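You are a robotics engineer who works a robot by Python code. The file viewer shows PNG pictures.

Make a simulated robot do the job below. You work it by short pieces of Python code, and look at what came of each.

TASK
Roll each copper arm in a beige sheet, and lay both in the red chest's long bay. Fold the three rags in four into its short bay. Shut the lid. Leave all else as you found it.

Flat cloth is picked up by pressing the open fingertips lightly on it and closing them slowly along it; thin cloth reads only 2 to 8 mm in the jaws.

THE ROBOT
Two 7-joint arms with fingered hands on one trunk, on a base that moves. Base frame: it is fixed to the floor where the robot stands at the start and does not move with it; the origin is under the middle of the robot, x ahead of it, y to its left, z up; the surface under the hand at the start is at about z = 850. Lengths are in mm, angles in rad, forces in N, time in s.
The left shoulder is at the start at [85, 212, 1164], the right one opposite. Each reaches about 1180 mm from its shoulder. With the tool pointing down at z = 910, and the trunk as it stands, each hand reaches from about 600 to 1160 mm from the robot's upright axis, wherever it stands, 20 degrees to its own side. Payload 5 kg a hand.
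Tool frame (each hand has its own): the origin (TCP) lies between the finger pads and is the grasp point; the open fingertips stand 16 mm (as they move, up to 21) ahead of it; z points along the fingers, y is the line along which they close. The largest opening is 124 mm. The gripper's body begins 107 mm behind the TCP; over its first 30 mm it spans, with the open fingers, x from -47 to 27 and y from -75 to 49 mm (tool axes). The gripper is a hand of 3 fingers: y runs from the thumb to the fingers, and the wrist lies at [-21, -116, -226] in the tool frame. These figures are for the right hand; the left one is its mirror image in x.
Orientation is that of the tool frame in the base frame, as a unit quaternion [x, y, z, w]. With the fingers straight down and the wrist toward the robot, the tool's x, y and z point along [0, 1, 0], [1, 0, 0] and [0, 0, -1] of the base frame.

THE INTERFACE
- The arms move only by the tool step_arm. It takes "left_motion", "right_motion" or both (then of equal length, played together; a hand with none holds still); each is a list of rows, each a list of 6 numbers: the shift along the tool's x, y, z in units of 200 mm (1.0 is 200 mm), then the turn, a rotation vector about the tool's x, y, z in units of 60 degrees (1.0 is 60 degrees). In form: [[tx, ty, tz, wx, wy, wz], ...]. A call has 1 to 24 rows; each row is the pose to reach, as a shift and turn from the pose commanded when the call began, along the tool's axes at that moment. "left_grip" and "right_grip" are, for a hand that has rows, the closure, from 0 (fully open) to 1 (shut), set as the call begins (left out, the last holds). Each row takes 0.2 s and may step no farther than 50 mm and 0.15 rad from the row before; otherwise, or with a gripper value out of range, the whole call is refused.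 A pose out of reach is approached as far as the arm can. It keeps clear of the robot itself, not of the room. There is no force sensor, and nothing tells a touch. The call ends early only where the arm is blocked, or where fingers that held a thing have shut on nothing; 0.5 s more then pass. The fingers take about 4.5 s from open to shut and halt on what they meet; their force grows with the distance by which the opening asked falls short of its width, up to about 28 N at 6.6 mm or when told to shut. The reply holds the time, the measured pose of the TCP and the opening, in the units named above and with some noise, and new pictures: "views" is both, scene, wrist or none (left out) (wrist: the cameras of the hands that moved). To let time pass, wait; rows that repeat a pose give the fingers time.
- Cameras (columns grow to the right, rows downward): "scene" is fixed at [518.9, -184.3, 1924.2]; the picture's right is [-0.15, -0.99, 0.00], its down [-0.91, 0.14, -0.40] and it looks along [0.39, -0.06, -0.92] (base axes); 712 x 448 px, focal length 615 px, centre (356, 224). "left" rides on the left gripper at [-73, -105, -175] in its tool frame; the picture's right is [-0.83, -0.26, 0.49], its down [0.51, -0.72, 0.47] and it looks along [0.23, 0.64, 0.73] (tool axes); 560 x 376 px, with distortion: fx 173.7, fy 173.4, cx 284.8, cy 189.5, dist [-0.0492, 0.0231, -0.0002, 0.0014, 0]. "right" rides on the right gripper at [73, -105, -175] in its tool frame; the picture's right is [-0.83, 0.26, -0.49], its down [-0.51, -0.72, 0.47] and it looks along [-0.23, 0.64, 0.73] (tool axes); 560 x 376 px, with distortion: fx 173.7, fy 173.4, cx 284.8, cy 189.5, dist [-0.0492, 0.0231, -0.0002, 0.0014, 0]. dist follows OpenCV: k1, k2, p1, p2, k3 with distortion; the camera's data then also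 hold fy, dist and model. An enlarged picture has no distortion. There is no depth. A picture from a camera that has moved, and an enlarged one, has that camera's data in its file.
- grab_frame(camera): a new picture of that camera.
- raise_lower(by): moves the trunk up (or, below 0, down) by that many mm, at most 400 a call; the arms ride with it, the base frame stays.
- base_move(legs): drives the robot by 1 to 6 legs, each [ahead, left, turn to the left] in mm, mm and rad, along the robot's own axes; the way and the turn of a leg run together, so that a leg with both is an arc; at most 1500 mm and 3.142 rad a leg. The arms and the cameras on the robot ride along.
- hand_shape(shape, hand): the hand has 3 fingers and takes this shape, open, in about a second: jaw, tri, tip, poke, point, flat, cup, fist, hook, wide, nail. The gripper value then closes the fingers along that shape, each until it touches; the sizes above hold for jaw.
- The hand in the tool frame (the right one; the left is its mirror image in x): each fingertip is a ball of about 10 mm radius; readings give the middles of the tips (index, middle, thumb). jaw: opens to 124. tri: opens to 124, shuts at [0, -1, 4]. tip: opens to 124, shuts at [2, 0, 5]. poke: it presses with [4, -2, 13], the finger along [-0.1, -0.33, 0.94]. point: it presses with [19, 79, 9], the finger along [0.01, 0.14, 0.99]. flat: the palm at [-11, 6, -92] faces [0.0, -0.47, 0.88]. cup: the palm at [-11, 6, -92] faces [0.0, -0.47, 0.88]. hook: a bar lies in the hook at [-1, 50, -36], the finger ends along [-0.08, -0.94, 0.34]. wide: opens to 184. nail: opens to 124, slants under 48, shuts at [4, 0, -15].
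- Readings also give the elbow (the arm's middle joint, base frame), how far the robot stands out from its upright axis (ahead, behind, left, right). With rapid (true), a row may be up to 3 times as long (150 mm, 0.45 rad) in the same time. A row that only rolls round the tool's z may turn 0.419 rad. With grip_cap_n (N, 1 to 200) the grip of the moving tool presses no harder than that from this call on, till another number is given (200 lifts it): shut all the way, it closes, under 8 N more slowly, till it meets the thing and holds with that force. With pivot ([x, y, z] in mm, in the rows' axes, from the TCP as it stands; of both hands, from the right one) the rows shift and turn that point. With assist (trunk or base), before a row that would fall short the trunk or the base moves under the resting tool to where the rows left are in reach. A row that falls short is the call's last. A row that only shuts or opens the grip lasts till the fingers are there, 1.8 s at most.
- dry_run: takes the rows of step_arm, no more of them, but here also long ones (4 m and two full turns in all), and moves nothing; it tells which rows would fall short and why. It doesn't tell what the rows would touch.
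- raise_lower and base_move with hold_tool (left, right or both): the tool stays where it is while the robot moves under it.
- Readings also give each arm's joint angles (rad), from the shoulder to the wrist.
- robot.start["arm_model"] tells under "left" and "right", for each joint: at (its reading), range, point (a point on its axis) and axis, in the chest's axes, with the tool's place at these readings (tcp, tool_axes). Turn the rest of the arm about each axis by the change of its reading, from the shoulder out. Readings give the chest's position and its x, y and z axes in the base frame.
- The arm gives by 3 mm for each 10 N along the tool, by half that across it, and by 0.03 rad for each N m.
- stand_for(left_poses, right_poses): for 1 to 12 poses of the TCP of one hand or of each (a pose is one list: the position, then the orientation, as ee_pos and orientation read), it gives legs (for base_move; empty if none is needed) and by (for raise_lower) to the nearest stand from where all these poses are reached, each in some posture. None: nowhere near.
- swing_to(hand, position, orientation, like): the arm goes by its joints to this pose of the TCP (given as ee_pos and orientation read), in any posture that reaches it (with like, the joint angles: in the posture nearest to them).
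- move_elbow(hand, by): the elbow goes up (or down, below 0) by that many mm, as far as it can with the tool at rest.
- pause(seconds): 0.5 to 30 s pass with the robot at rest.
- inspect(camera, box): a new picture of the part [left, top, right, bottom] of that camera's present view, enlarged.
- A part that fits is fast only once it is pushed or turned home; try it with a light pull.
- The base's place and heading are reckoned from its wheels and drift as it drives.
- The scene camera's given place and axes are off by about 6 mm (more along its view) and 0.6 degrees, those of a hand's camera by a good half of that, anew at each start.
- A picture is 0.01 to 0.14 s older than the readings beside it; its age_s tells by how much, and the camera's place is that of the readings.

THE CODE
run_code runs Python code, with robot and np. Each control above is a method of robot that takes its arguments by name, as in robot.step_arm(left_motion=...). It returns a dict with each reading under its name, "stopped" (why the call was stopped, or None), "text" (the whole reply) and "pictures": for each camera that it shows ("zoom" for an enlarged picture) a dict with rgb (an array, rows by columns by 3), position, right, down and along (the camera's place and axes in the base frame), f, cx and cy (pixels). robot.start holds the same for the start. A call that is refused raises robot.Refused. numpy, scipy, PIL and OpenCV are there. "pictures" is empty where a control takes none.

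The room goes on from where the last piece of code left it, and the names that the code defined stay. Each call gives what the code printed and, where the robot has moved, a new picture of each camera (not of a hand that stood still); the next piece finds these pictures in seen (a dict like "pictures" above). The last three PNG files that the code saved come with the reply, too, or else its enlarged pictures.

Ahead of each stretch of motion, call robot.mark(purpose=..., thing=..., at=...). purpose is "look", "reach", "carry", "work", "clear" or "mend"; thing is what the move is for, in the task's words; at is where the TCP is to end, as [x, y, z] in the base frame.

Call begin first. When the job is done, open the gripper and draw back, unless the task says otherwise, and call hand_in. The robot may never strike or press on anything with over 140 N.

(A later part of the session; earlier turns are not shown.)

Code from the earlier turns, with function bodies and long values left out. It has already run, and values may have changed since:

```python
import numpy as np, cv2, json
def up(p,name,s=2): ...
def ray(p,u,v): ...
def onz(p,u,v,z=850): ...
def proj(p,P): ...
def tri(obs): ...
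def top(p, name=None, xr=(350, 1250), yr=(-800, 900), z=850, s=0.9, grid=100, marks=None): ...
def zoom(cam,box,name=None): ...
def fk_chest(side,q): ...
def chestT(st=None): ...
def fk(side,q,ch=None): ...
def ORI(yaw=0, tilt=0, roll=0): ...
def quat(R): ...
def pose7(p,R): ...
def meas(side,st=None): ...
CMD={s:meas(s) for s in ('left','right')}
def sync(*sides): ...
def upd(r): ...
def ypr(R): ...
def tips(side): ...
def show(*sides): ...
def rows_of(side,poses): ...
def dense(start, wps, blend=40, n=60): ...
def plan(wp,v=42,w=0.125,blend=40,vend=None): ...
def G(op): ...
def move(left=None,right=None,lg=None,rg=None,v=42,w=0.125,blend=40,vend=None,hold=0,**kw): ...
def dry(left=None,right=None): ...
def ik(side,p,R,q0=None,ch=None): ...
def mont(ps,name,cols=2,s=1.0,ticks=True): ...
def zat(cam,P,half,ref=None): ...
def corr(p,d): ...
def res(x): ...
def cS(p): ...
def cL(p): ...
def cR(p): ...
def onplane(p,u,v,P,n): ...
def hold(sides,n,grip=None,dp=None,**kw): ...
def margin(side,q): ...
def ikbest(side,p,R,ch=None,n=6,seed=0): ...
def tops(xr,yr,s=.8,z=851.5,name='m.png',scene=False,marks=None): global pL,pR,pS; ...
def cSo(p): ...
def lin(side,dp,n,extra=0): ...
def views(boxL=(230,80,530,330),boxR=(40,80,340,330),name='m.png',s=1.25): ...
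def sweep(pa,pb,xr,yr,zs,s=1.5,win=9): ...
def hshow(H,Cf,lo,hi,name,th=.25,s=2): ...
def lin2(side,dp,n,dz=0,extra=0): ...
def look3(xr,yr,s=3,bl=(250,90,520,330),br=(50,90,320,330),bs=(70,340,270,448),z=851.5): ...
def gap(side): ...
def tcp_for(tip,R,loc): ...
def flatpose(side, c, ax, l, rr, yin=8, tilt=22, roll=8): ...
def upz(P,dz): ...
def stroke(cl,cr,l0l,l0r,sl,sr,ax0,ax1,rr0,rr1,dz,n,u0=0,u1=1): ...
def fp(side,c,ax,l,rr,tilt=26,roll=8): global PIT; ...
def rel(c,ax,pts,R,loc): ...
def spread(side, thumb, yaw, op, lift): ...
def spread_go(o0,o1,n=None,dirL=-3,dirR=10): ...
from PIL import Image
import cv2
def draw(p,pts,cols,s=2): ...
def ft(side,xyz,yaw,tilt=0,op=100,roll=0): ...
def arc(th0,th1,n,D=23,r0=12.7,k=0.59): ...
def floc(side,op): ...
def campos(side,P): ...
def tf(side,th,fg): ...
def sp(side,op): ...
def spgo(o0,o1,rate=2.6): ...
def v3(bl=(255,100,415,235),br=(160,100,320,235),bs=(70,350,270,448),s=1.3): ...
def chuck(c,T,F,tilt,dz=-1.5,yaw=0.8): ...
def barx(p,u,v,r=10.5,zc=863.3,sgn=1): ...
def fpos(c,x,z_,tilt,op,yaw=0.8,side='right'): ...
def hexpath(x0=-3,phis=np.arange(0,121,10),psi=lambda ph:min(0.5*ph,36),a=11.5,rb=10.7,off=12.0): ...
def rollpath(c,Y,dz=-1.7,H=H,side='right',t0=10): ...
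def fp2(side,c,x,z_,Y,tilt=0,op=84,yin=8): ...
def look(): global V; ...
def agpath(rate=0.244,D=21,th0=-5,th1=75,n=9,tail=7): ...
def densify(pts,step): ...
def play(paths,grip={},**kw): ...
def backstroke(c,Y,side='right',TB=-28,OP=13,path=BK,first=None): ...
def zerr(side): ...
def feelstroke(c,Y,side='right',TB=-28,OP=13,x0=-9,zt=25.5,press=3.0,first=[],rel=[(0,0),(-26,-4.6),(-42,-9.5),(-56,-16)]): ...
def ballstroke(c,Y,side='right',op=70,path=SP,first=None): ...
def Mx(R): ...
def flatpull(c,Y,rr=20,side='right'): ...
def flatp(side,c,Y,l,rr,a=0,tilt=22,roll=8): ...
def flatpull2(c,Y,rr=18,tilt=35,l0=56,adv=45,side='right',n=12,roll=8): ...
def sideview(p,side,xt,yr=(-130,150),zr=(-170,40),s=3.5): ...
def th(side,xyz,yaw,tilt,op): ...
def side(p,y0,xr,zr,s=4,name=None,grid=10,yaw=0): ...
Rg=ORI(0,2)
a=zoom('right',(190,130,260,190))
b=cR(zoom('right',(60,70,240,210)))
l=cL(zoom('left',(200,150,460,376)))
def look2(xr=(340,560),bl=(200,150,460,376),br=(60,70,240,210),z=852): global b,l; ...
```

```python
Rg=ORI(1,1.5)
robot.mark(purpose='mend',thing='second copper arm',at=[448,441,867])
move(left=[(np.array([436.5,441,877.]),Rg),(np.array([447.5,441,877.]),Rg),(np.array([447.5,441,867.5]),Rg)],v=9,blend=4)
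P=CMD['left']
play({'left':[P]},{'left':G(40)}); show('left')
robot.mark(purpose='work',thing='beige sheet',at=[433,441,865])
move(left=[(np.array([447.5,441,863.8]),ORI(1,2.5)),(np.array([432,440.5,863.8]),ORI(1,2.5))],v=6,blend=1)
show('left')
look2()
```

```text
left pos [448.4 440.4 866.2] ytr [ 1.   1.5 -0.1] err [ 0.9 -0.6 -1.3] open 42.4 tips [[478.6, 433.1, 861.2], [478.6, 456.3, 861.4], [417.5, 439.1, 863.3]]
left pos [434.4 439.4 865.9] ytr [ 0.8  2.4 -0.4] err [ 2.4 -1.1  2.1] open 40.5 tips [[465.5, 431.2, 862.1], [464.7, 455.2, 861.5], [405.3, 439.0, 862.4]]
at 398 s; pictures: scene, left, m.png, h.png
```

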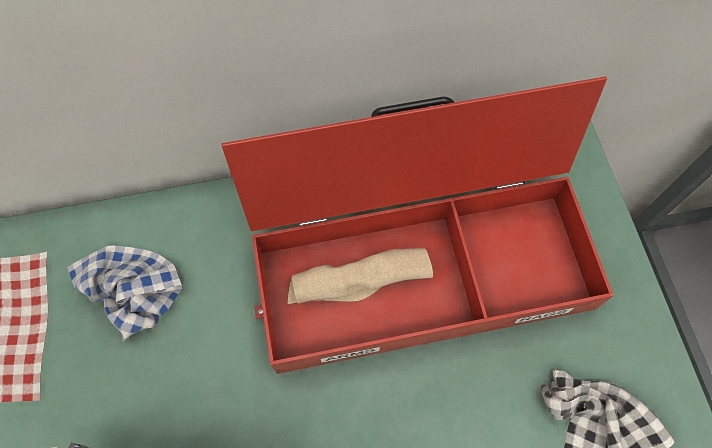

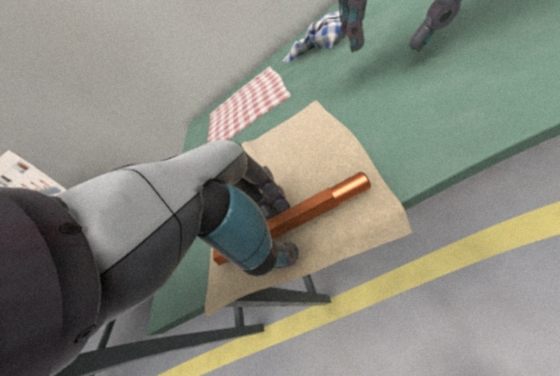

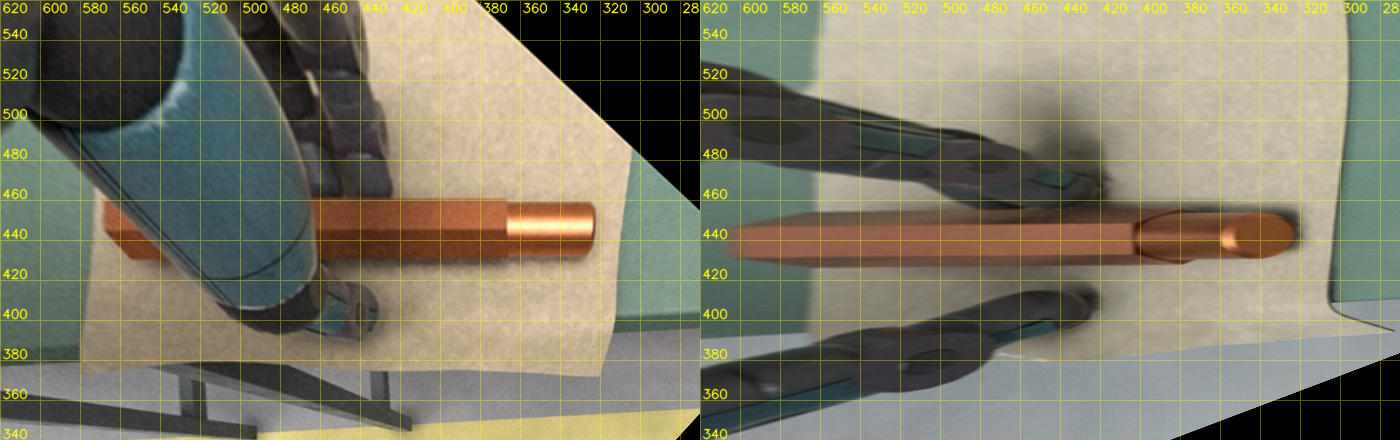

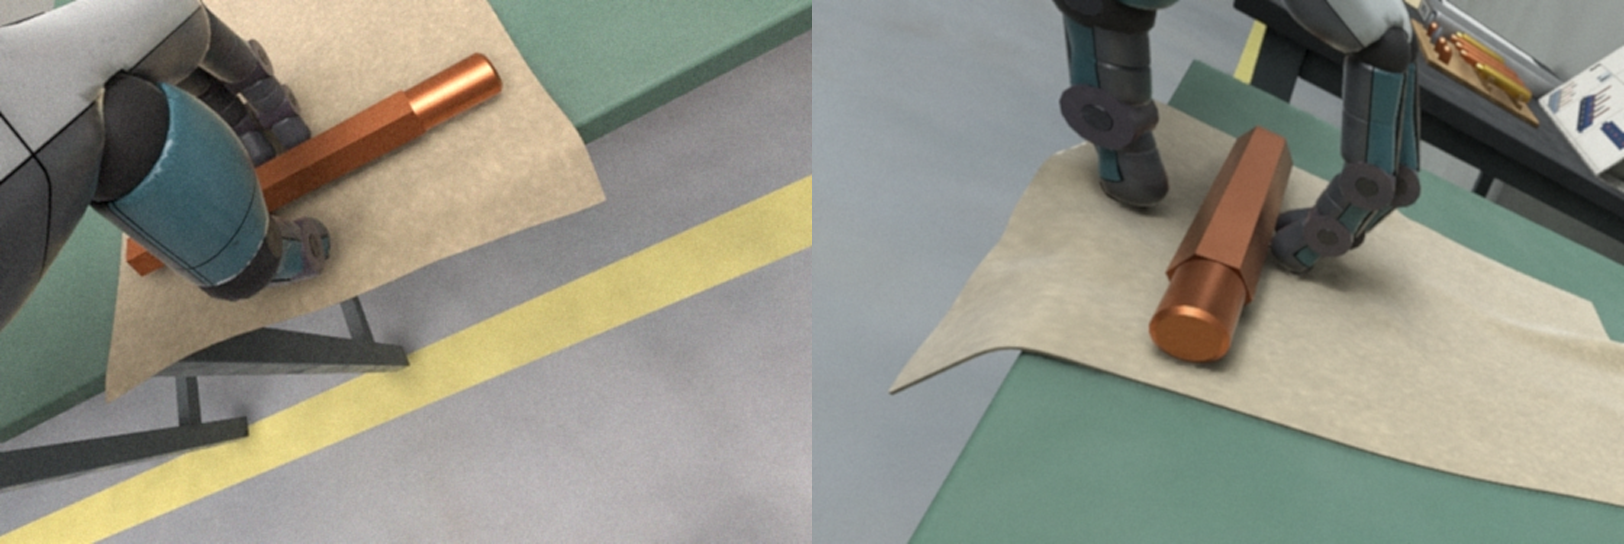

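```python
Y=0.5; f=np.array([np.cos(np.radians(Y)),np.sin(np.radians(Y)),0]); c=np.array([440,455,863.5])
robot.mark(purpose='reach',thing='near edge of the beige sheet',at=list(th('left',(376,455,829),Y,40,124)[0].round()))
move(left=[(np.array([433,441,897.]),ORI(1,4)),th('left',(352,452,892),Y,24,124),th('left',(348,455,842),Y,40,124),th('left',(374,455,829),Y,40,124)],lg=0.0,v=16,w=0.06,blend=18)
show('left')
b=cR(zoom('right',(60,70,240,210))); l=cL(zoom('left',(200,170,400,340)))
mont([l,b],'h.png',s=1.45)
side(b,455,(330,500),(800,930),s=4.5,name='s.png');
```

```text
left pos [429.3 456.3 874.7] ytr [ 0.4 39.9 -0.1] err [ 0.7 -0.2 -1.6] open 122.3 tips [[488.6, 449.4, 915.6], [488.0, 473.4, 915.4], [373.4, 453.9, 827.4]]
at 401 s; pictures: scene, left, h.png, s.png
```

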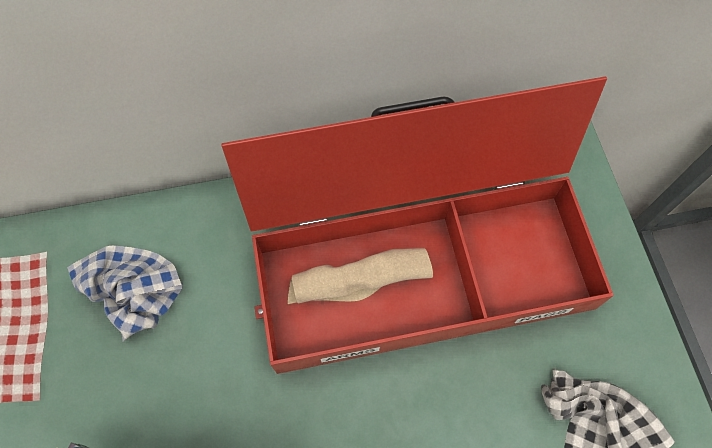

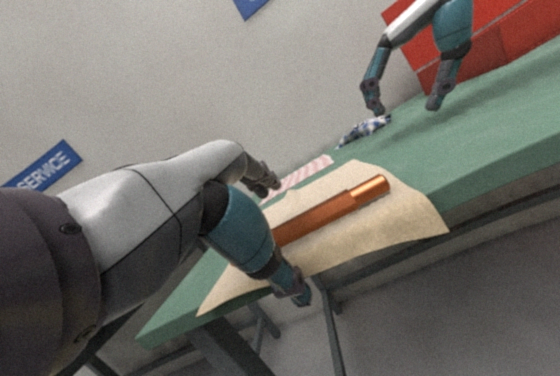

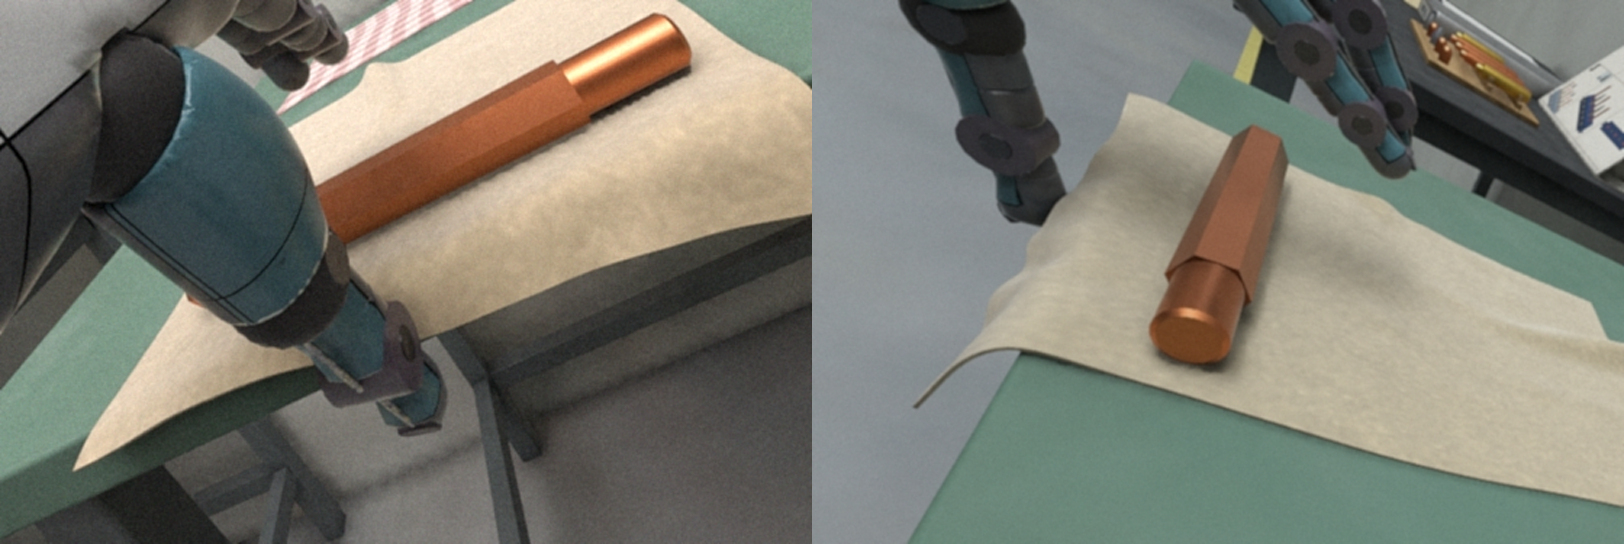

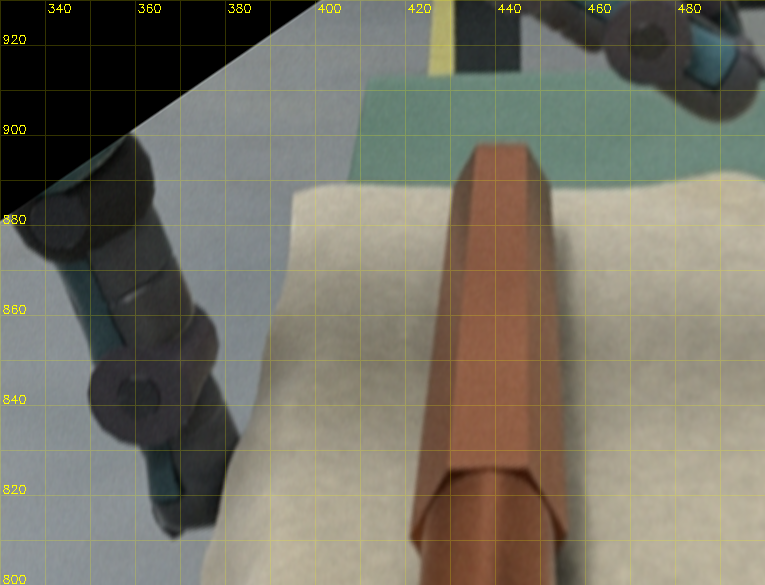

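```python
ims=[]
for y0 in (430,455,490):
    A=side(l,y0,(350,430),(810,880),s=6); B=side(b,y0,(350,430),(810,880),s=6)
    ims+= [cv2.addWeighted(A,.5,B,.5,0)]
ims+=[side(l,y0,(350,430),(810,880),s=6) for y0 in (430,455,490)]
mont(ims,'m.png',cols=3)
```

```text
at 401 s; pictures: m.png
```

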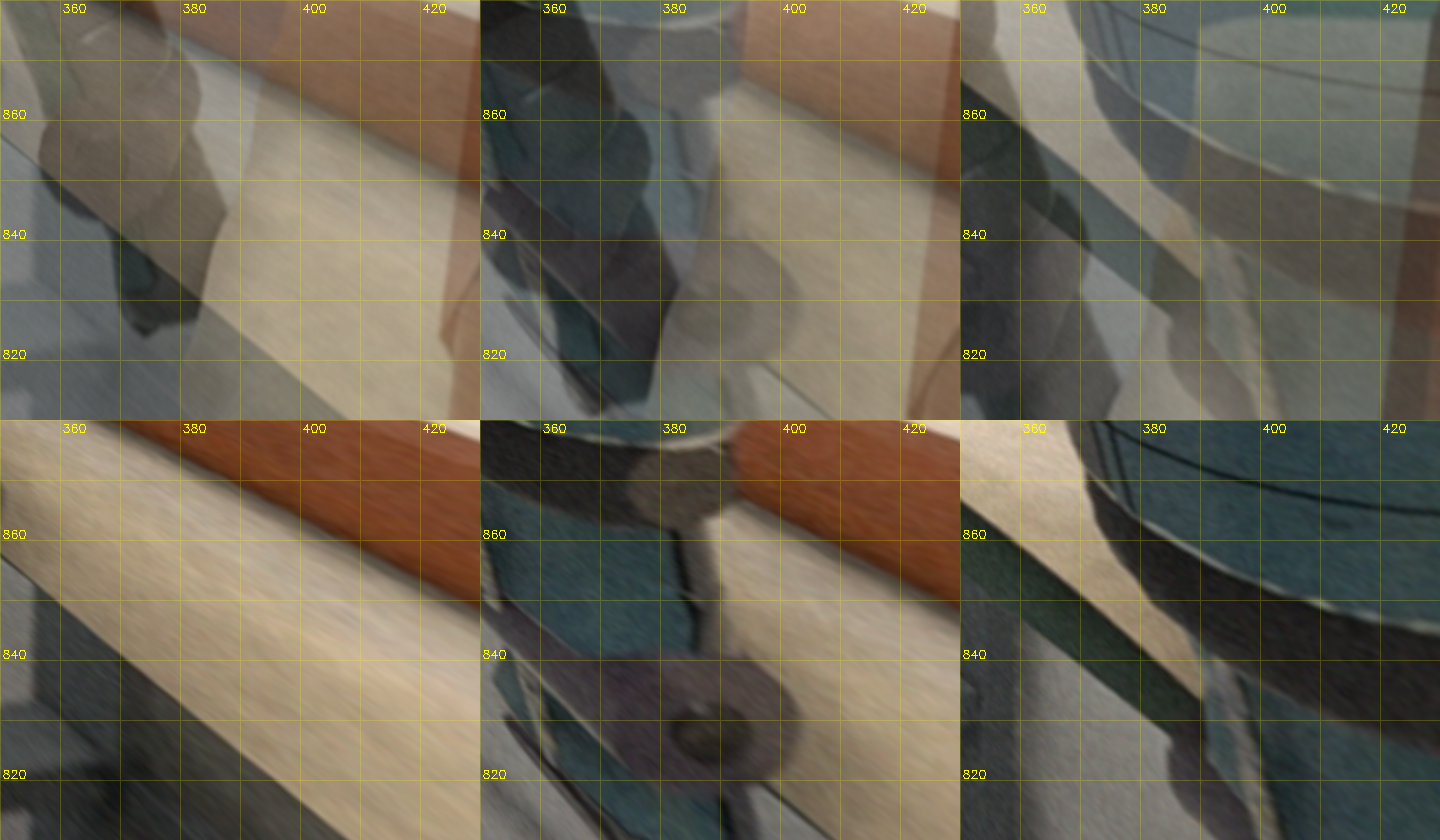

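```python
OPB=90
W=[th('left',(368,451,818),Y,47,OPB),th('left',(377,449,814),Y,50,OPB),th('left',(385,448,814),Y,50,OPB),th('left',(383,448,824),Y,50,OPB),th('left',(378.5,448,832),Y,50,OPB),th('left',(376.5,448,841),Y,50,OPB),th('left',(379,448,855),Y,50,OPB),th('left',(387,448,870),Y,49,OPB)]
r=robot.dry_run(left_motion=rows_of('left',W)); print(r['text'])
if 'every row' in r['text']:
    robot.mark(purpose='work',thing='near edge of the beige sheet',at=list(W[-1][0].round()))
    move(left=W,lg=G(OPB),v=8,w=0.05,blend=4)
    show('left')
    b=cR(zoom('right',(60,70,240,210))); l=cL(zoom('left',(170,150,460,376)))
    mont([l,b],'h.png',s=1.45)
```

```text
every row is in reach
left fingertips at the last pose, as now bent (base frame): [[474.0, 442.0, 962.0], [475.0, 466.0, 961.0], [375.0, 447.0, 857.0]]
left pos [423.1 448.1 912.1] ytr [ 0.3 49.2 -0.3] err [ 1.  -1.  -0.6] open 91.5 tips [[463.0, 441.3, 948.8], [462.5, 465.3, 948.5], [387.7, 447.1, 868.0]]
at 405 s; pictures: scene, left, h.png
```

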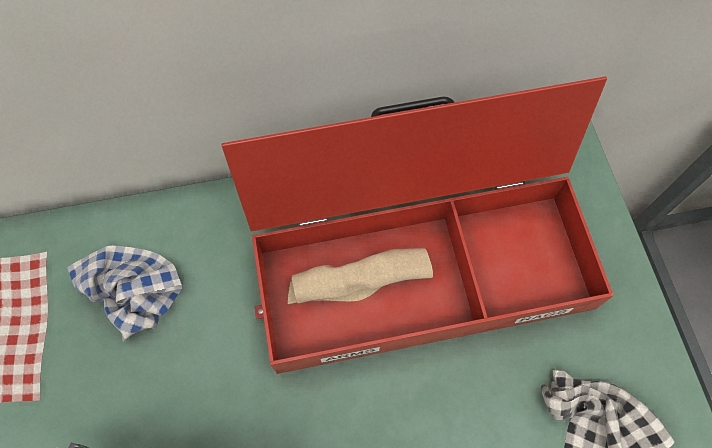

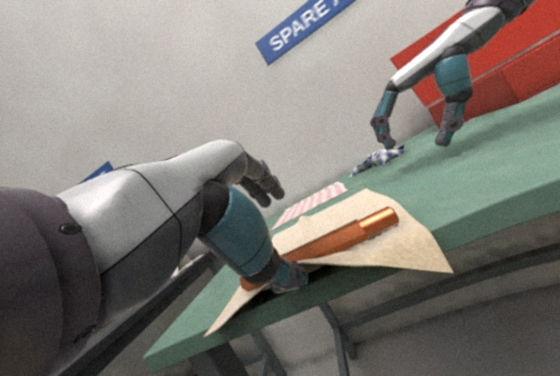

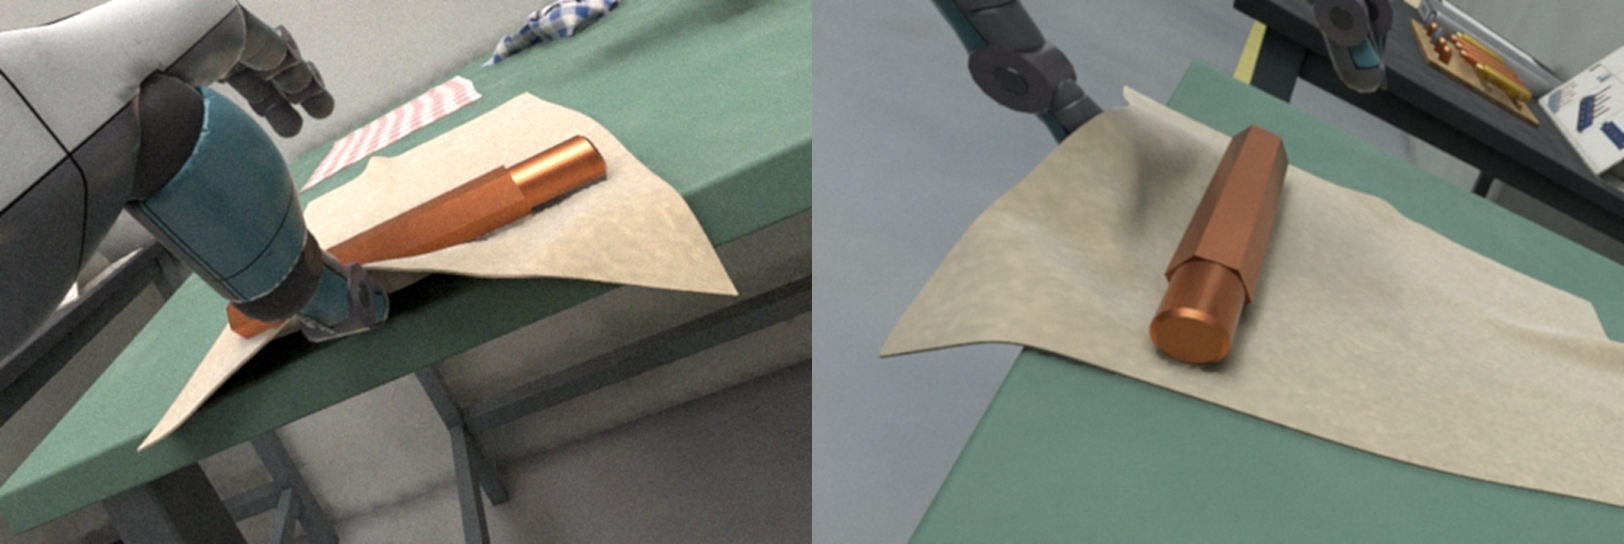

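```python
b=cR(zoom('right',(90,70,170,140))); l=cL(zoom('left',(255,240,345,310)))
mont([l,b],'h.png',s=1.45)
ims=[]
for y0 in (425,437,448):
    A=side(l,y0,(360,440),(840,910),s=6); B=side(b,y0,(360,440),(840,910),s=6)
    ims+= [cv2.addWeighted(A,.5,B,.5,0)]
ims+=[side(b,y0,(360,440),(840,910),s=6) for y0 in (425,437,448)]
mont(ims,'m.png',cols=3)
```

```text
at 405 s; pictures: h.png, m.png
```

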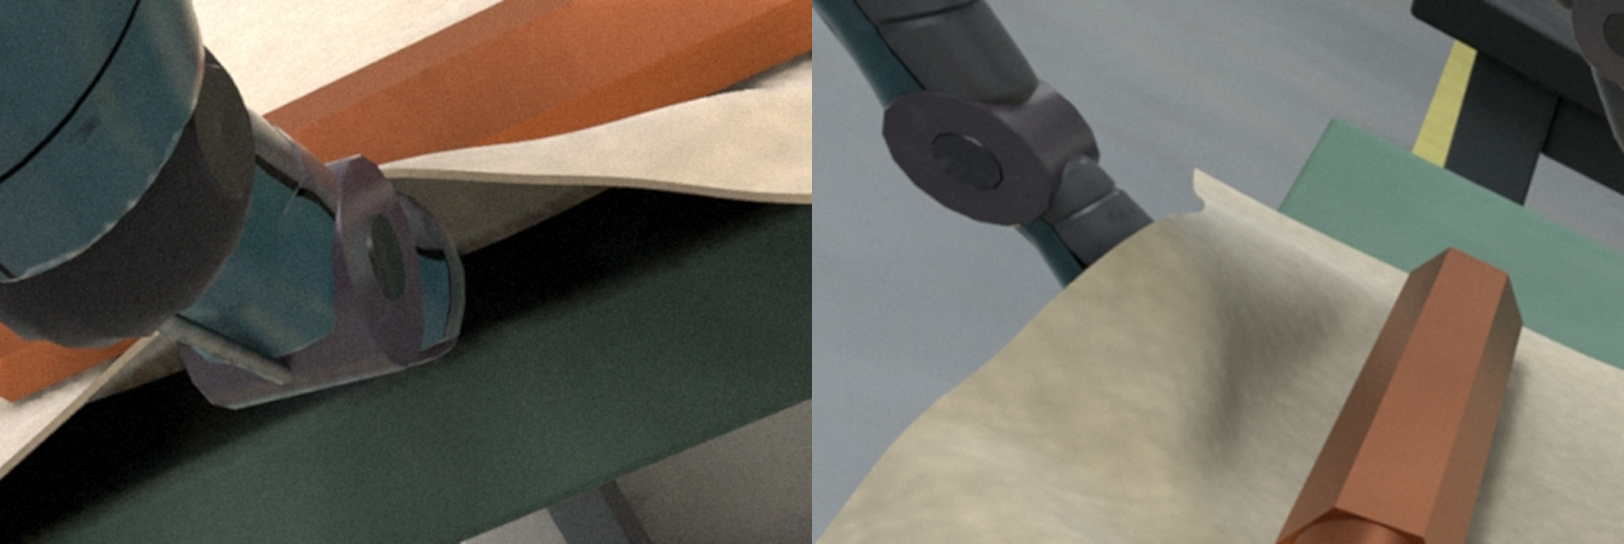

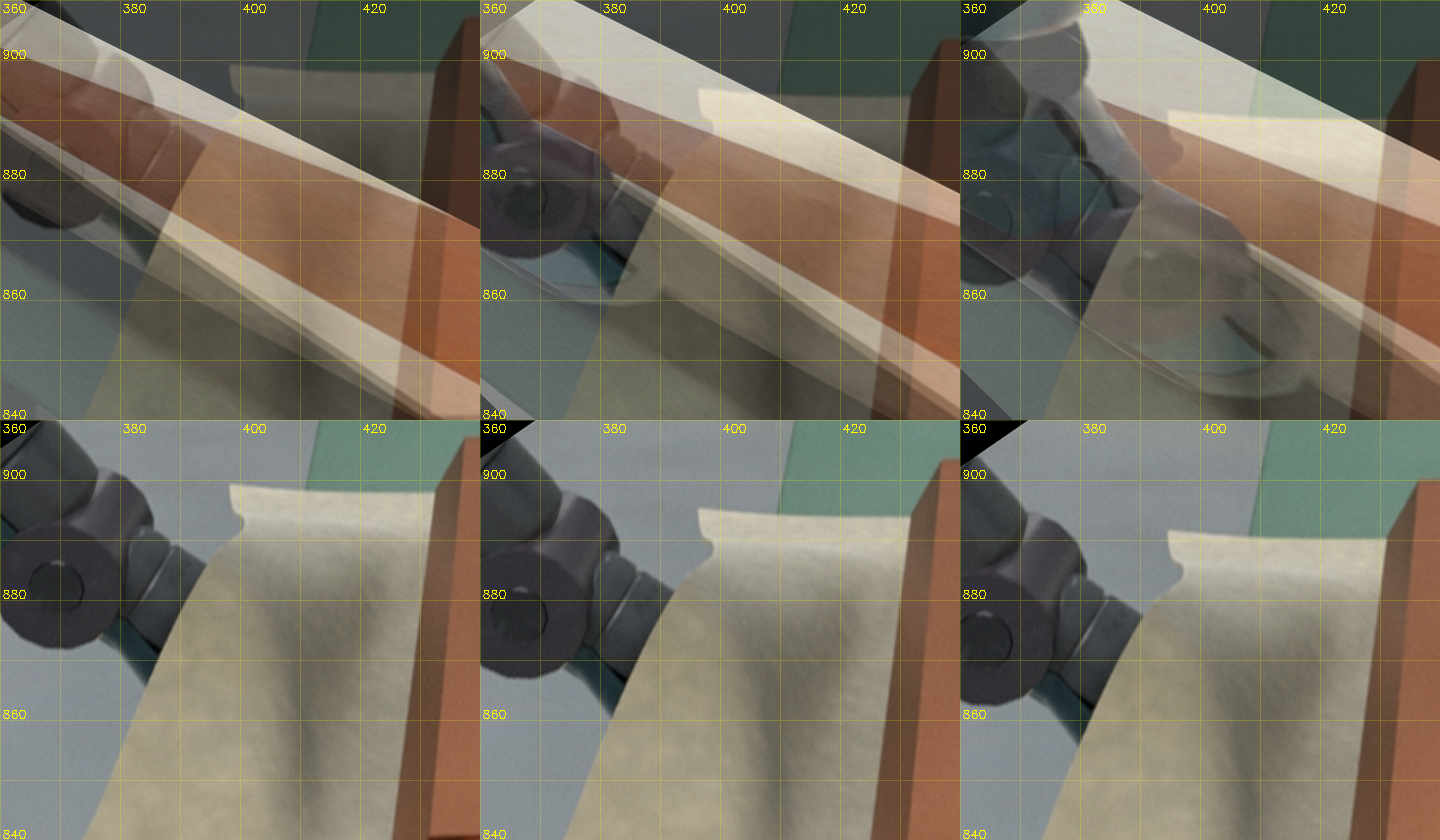

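```python
robot.mark(purpose='reach',thing='near edge of the beige sheet',at=[400,448,876])
N=17
P=[]
for i in range(1,N+1):
    u=i/N; op=90*(1-u)
    P.append(th('left',(387+6*min(1,u*1.5),448,870),Y,49-9*u,op))
P+=[P[-1]]*2
play({'left':P},{'left':1.0}); show('left'); print(gap('left'))
b=cR(zoom('right',(70,60,210,180))); l=cL(zoom('left',(220,170,420,340)))
mont([l,b],'h.png',s=1.45)
```

```text
left pos [399.6 447.5 878. ] ytr [ 0.4 40.  -0.2] err [ 0.5 -0.7 -0.7] open 0.0 tips [[402.1, 439.0, 874.8], [403.1, 466.0, 875.3], [392.1, 450.0, 868.6]]
[16.2 20.6]
at 409 s; pictures: scene, left, h.png
```

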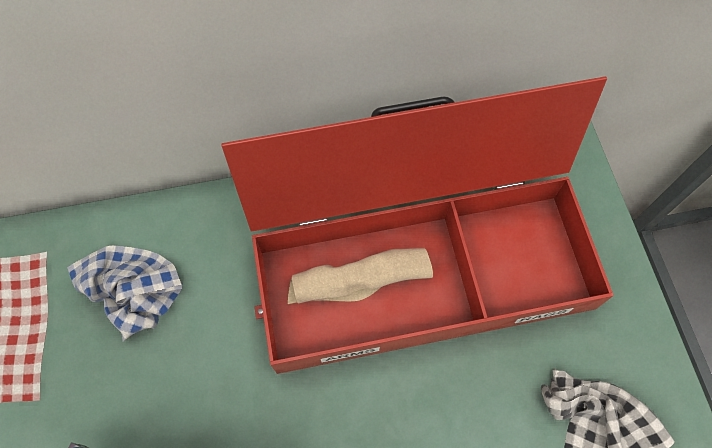

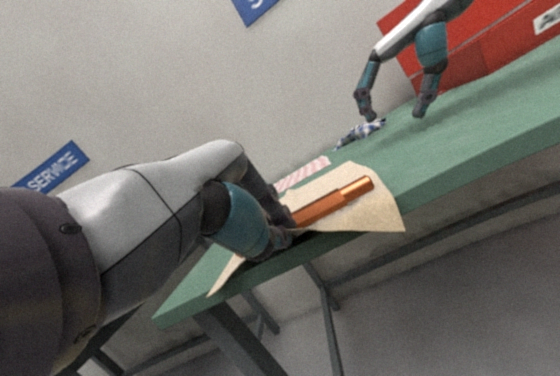

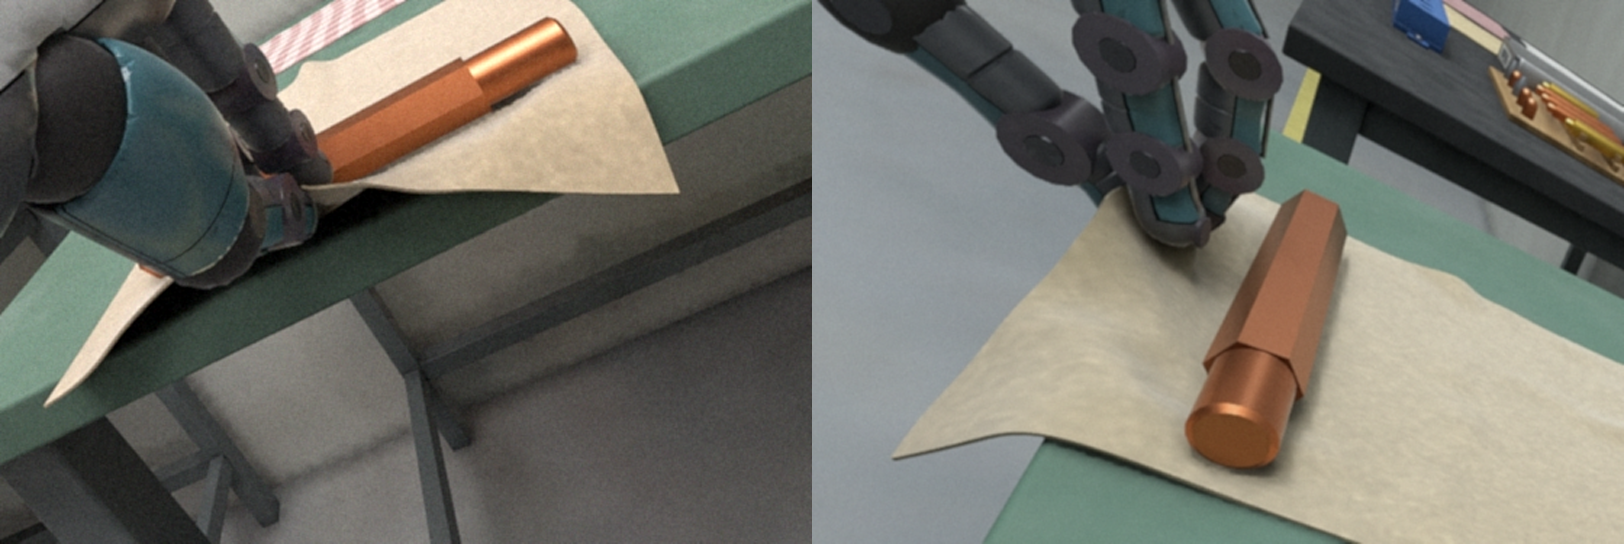

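```python
def pin(side,xyz,yaw,tilt,roll=0):
    R=ORI(yaw,tilt,roll); return (np.array(xyz,float)-R@np.array([0,0,5.5]),R)
robot.mark(purpose='work',thing='beige sheet round the copper arm',at=[463,448,918])
move(left=[pin('left',(410,448,891),Y,33),pin('left',(429,448,900),Y,22),pin('left',(443,448,902),Y,13),pin('left',(463,448,914),Y,4)],v=10,w=0.07,blend=8)
show('left'); print(gap('left'))
def lookB(br=(70,60,230,200),bl=(190,140,460,350)):
    global b,l
    b=cR(zoom('right',br)); l=cL(zoom('left',bl)); mont([l,b],'h.png',s=1.45)
lookB()
```

```text
left pos [464.  447.7 918.6] ytr [0.7 4.2 0.1] err [ 1.2 -0.3 -0.9] open 0.0 tips [[464.9, 438.9, 914.2], [465.2, 466.2, 914.4], [454.2, 451.4, 915.0]]
[16.5 18.6]
at 412 s; pictures: scene, left, h.png
```

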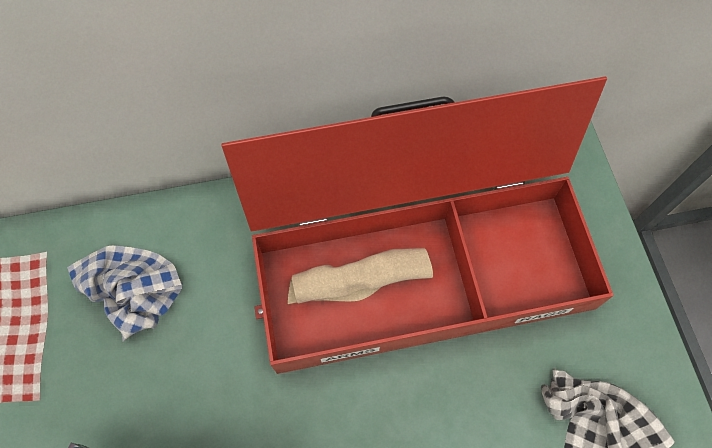

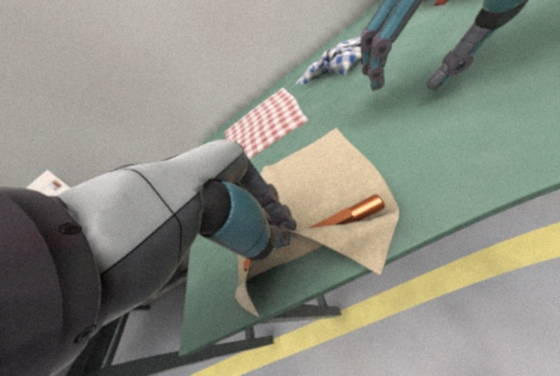

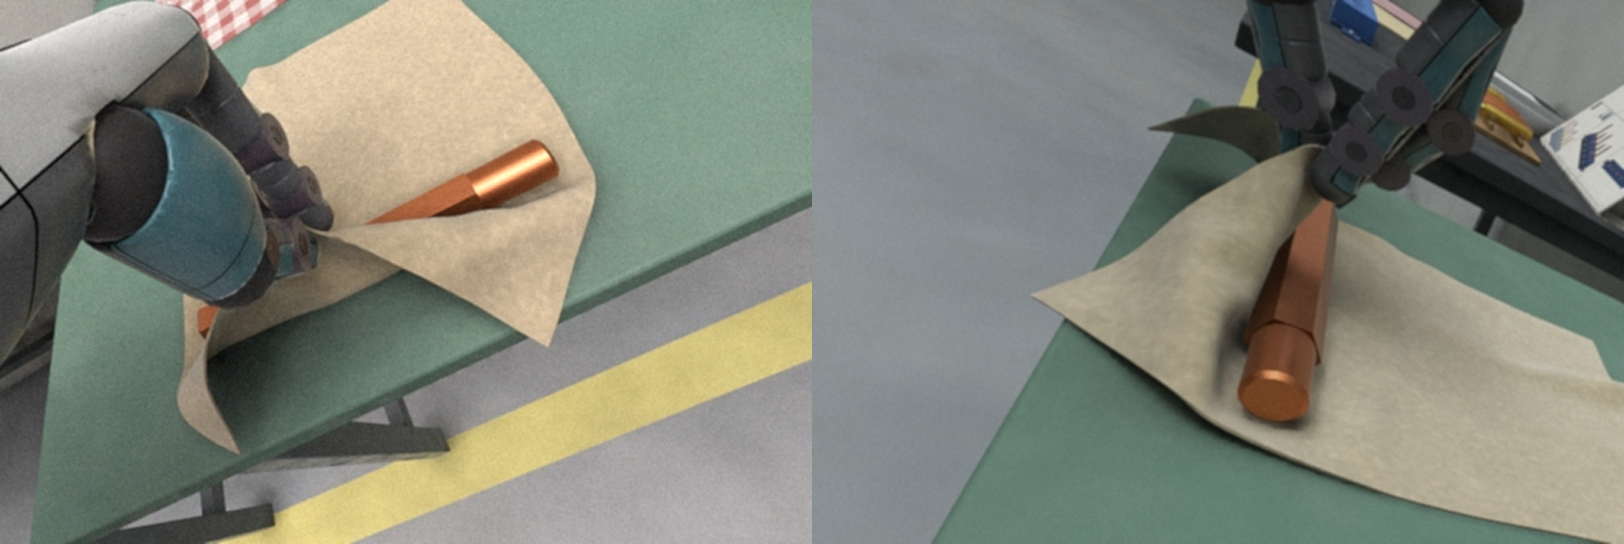

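```python
mont([top(l,None,xr=(340,560),yr=(270,620),z=863.5,s=2,grid=20),top(b,None,xr=(340,560),yr=(270,620),z=863.5,s=2,grid=20)],'m.png')
def hp(u,v,s=1.45):
    W=int(round(max(l['rgb'].shape[1],b['rgb'].shape[1])*s))
    return (l,u/s,v/s) if u<W else (b,(u-W)/s,v/s)
print('right corner',tri([hp(549,346),hp(1032,296)]))
print('left corner',tri([hp(238,453),hp(1149,128)]))
print('bar end', onplane(*hp(1274,396),[0,325,0],[0,1,0]))
```

```text
right corner (array([391.47 , 373.398, 842.609]), [1.7, 1.7])
left corner (array([390.385, 529.894, 867.075]), [0.1, 0.1])
bar end [466.624 325.    861.802]
at 412 s; pictures: m.png
```

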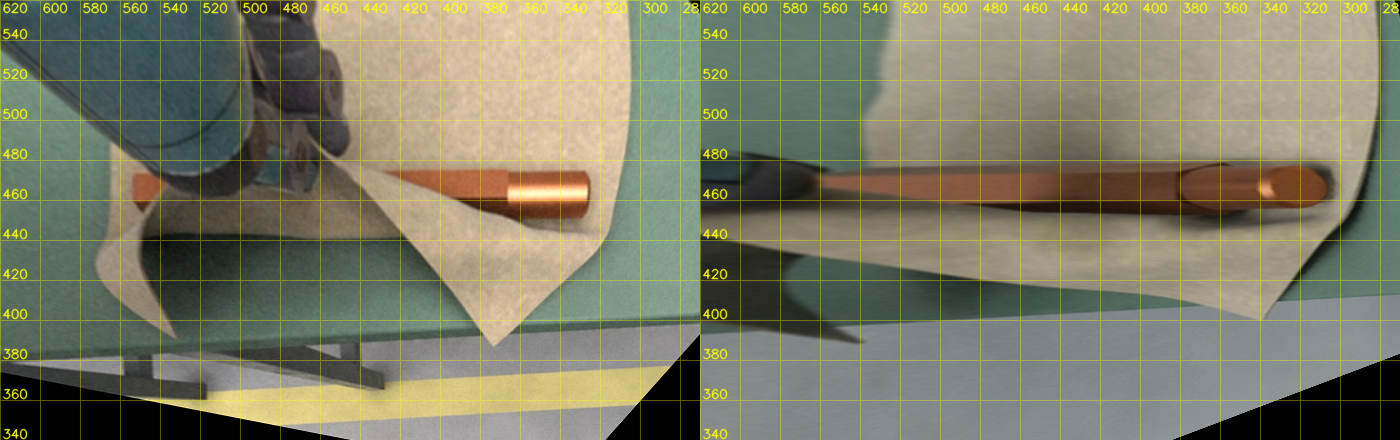

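```python
move(left=[pin('left',(478,448,906),Y,2),pin('left',(493,448,890),Y,0),pin('left',(497,448,880),Y,0)],v=9,w=0.07,blend=8)
show('left'); print(gap('left'))
lookB()
mont([top(l,None,xr=(360,580),yr=(270,620),z=863.5,s=2,grid=20),top(b,None,xr=(360,580),yr=(270,620),z=863.5,s=2,grid=20)],'m.png')
```

```text
left pos [498.  447.2 885.2] ytr [ 0.3  0.4 -0.3] err [ 0.9 -0.8 -0.3] open 0.0 tips [[498.6, 438.4, 880.8], [499.0, 465.7, 880.8], [488.0, 450.9, 882.3]]
[16.5 18.6]
at 415 s; pictures: scene, left, h.png, m.png
```

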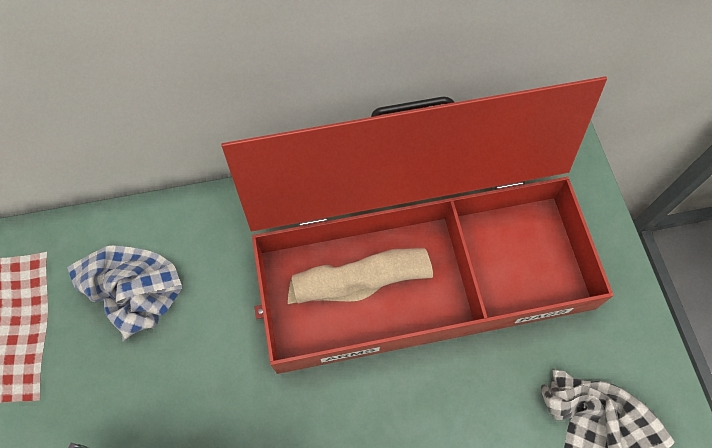

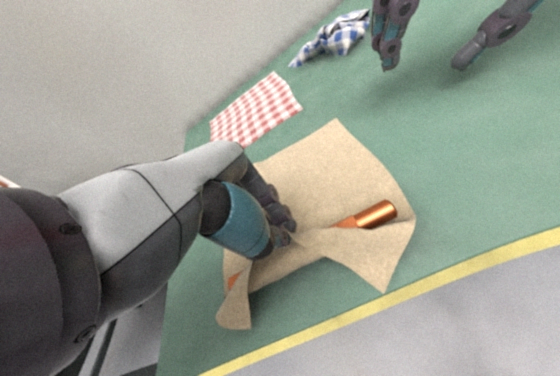

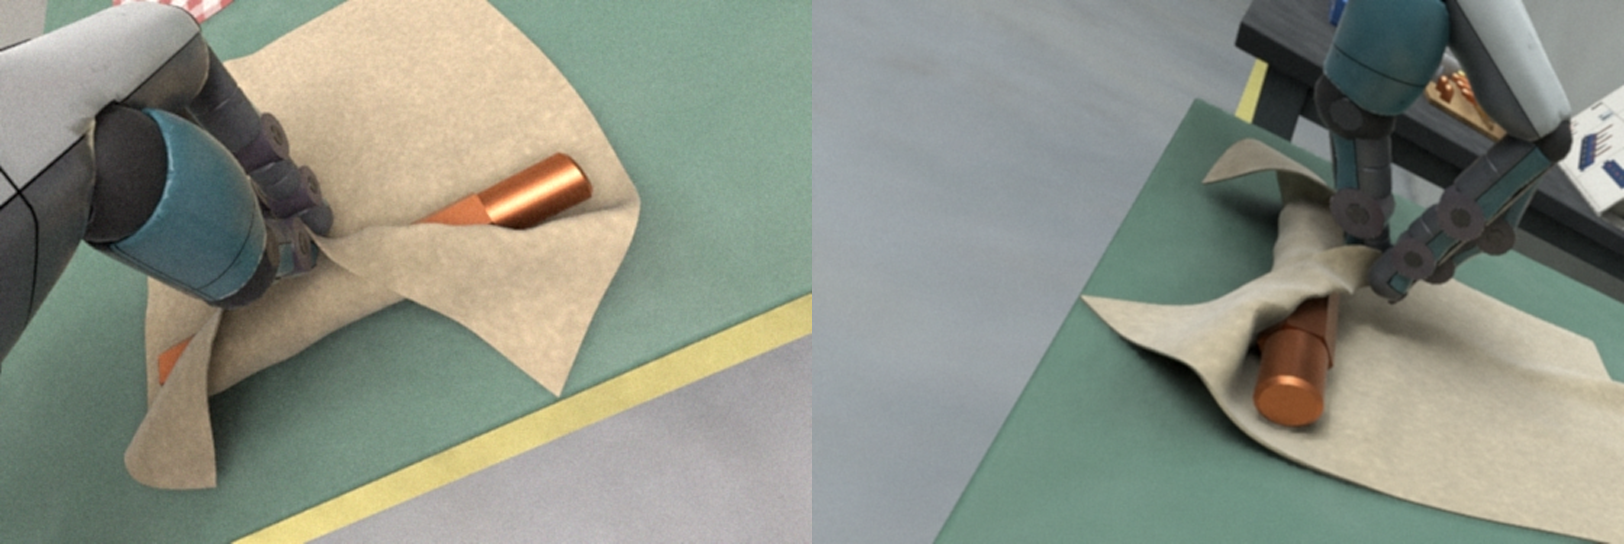

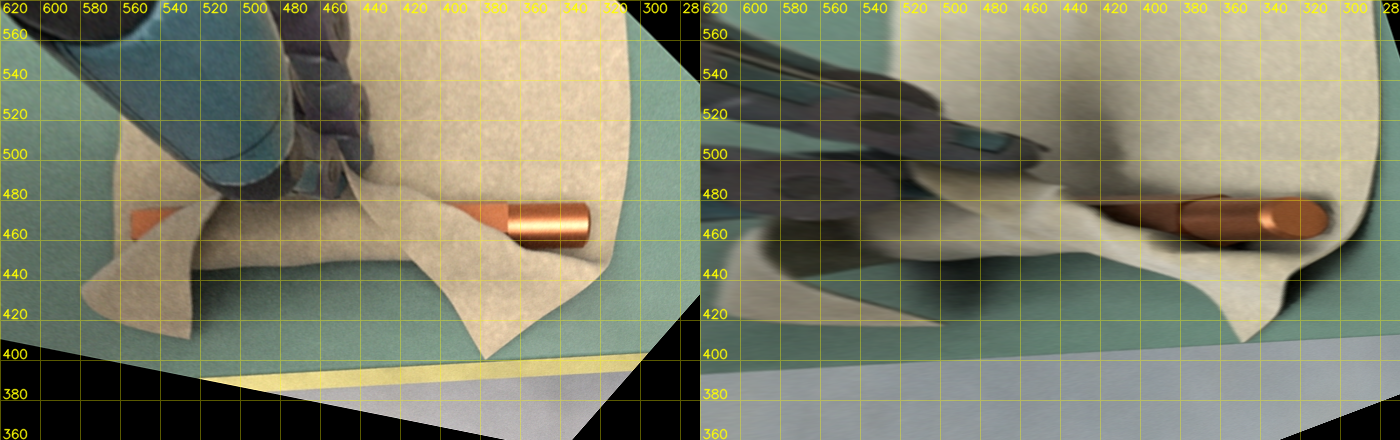

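```python
print('right corner',tri([hp(560,397),hp(1083,298)]))
print('left corner',tri([hp(217,487),hp(1205,183)]))
def curve3(ptsA,ptsB):
    # match polyline A (pic a) to polyline B (pic b) by epipolar search
    A=densify(ptsA,12); B=densify(ptsB,1.5); out=[]
    for a_ in A:
        pa=hp(*a_); best=None
        for b_ in B:
            X,e=tri([pa,hp(*b_)]); o,d=ray(*pa); ee=np.linalg.norm(np.cross(X-o,d))
            if best is None or ee<best[0]: best=(ee,X)
        out.append(np.r_[best[1],best[0]].round(1))
    return np.array(out)
np.set_printoptions(suppress=True)
print(curve3([(638,190),(639,210),(632,248),(596,308),(560,397)],[(1270,455),(1235,428),(1212,397),(1190,363),(1128,340),(1083,298)]))
print(curve3([(365,280),(410,300),(470,325),(560,397)],[(1290,250),(1272,272),(1215,300),(1180,303),(1083,298)]))
```

```text
right corner (array([402.303, 377.817, 846.196]), [2.4, 2.4])
left corner (array([412.963, 535.719, 849.85 ]), [2.3, 2.3])
[[447.3 316.2 863.2   0. ]
 [442.7 319.8 866.6   0. ]
 [439.5 322.9 866.3   0. ]
 [436.4 325.7 864.9   0.1]
 [433.5 328.5 863.5   0. ]
 [431.4 331.9 861.6   0.1]
 [429.5 335.4 859.6   0. ]
 [427.4 339.  857.7   0.1]
 [425.5 342.6 855.7   0. ]
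 [423.5 346.2 853.6   0.1]
 [421.1 349.9 852.6   0.1]
 [418.3 353.4 852.4   0.1]
 [415.8 356.9 851.9   0. ]
 [413.  360.4 851.8   0. ]
 [410.3 363.8 851.7   0.1]
 [407.7 367.2 851.3   0. ]
 [405.5 370.7 850.4   0.4]
 [403.9 374.2 848.3   1.4]
 [402.3 377.8 846.2   2.4]]
[[456.8 421.7 873.8   0. ]
 [455.  419.6 867.7   0.1]
 [452.4 416.9 864.3   0. ]
 [449.6 413.9 861.8   0.1]
 [446.8 410.9 859.    0. ]
 [444.1 407.9 856.2   0. ]
 [441.3 404.9 853.5   0. ]
 [438.5 401.7 851.5   0.1]
 [435.5 398.5 851.1   0. ]
 [432.5 395.3 850.7   0.1]
 [428.9 393.4 849.3   0.1]
 [425.4 391.5 848.8   0. ]
 [421.9 389.6 848.1   0.1]
 [418.6 387.7 847.6   0. ]
 [415.4 385.9 847.2   0.1]
 [412.1 384.2 846.6   0. ]
 [409.  382.4 846.1   0.1]
 [405.9 380.7 845.5   0. ]
 [403.7 379.2 845.6   0.8]
 [402.3 377.8 846.2   2.4]]
at 415 s; pictures: none, as the robot has not moved
```

```python
robot.mark(purpose='mend',thing='near edge of the beige sheet',at=[384,448,872])
move(left=[pin('left',(488,448,895),Y,2),pin('left',(468,448,910),Y,8),pin('left',(440,448,910),Y,18),pin('left',(412,448,896),Y,30),pin('left',(394,448,876),Y,40),pin('left',(385,448,868),Y,44)],v=16,w=0.08,blend=12)
show('left'); print(gap('left'))
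lookB(br=(50,60,230,210),bl=(170,140,480,376))
mont([top(l,None,xr=(340,560),yr=(270,620),z=855,s=2,grid=20),top(b,None,xr=(340,560),yr=(270,620),z=855,s=2,grid=20)],'m.png')
```

```text
left pos [382.8 448.  871.6] ytr [ 0.1 44.1 -0.1] err [ 1.5  0.  -0.5] open 0.0 tips [[386.3, 439.2, 868.8], [388.6, 466.3, 869.2], [377.6, 451.7, 862.6]]
[16.5 19.5]
at 418 s; pictures: scene, left, h.png, m.png
```

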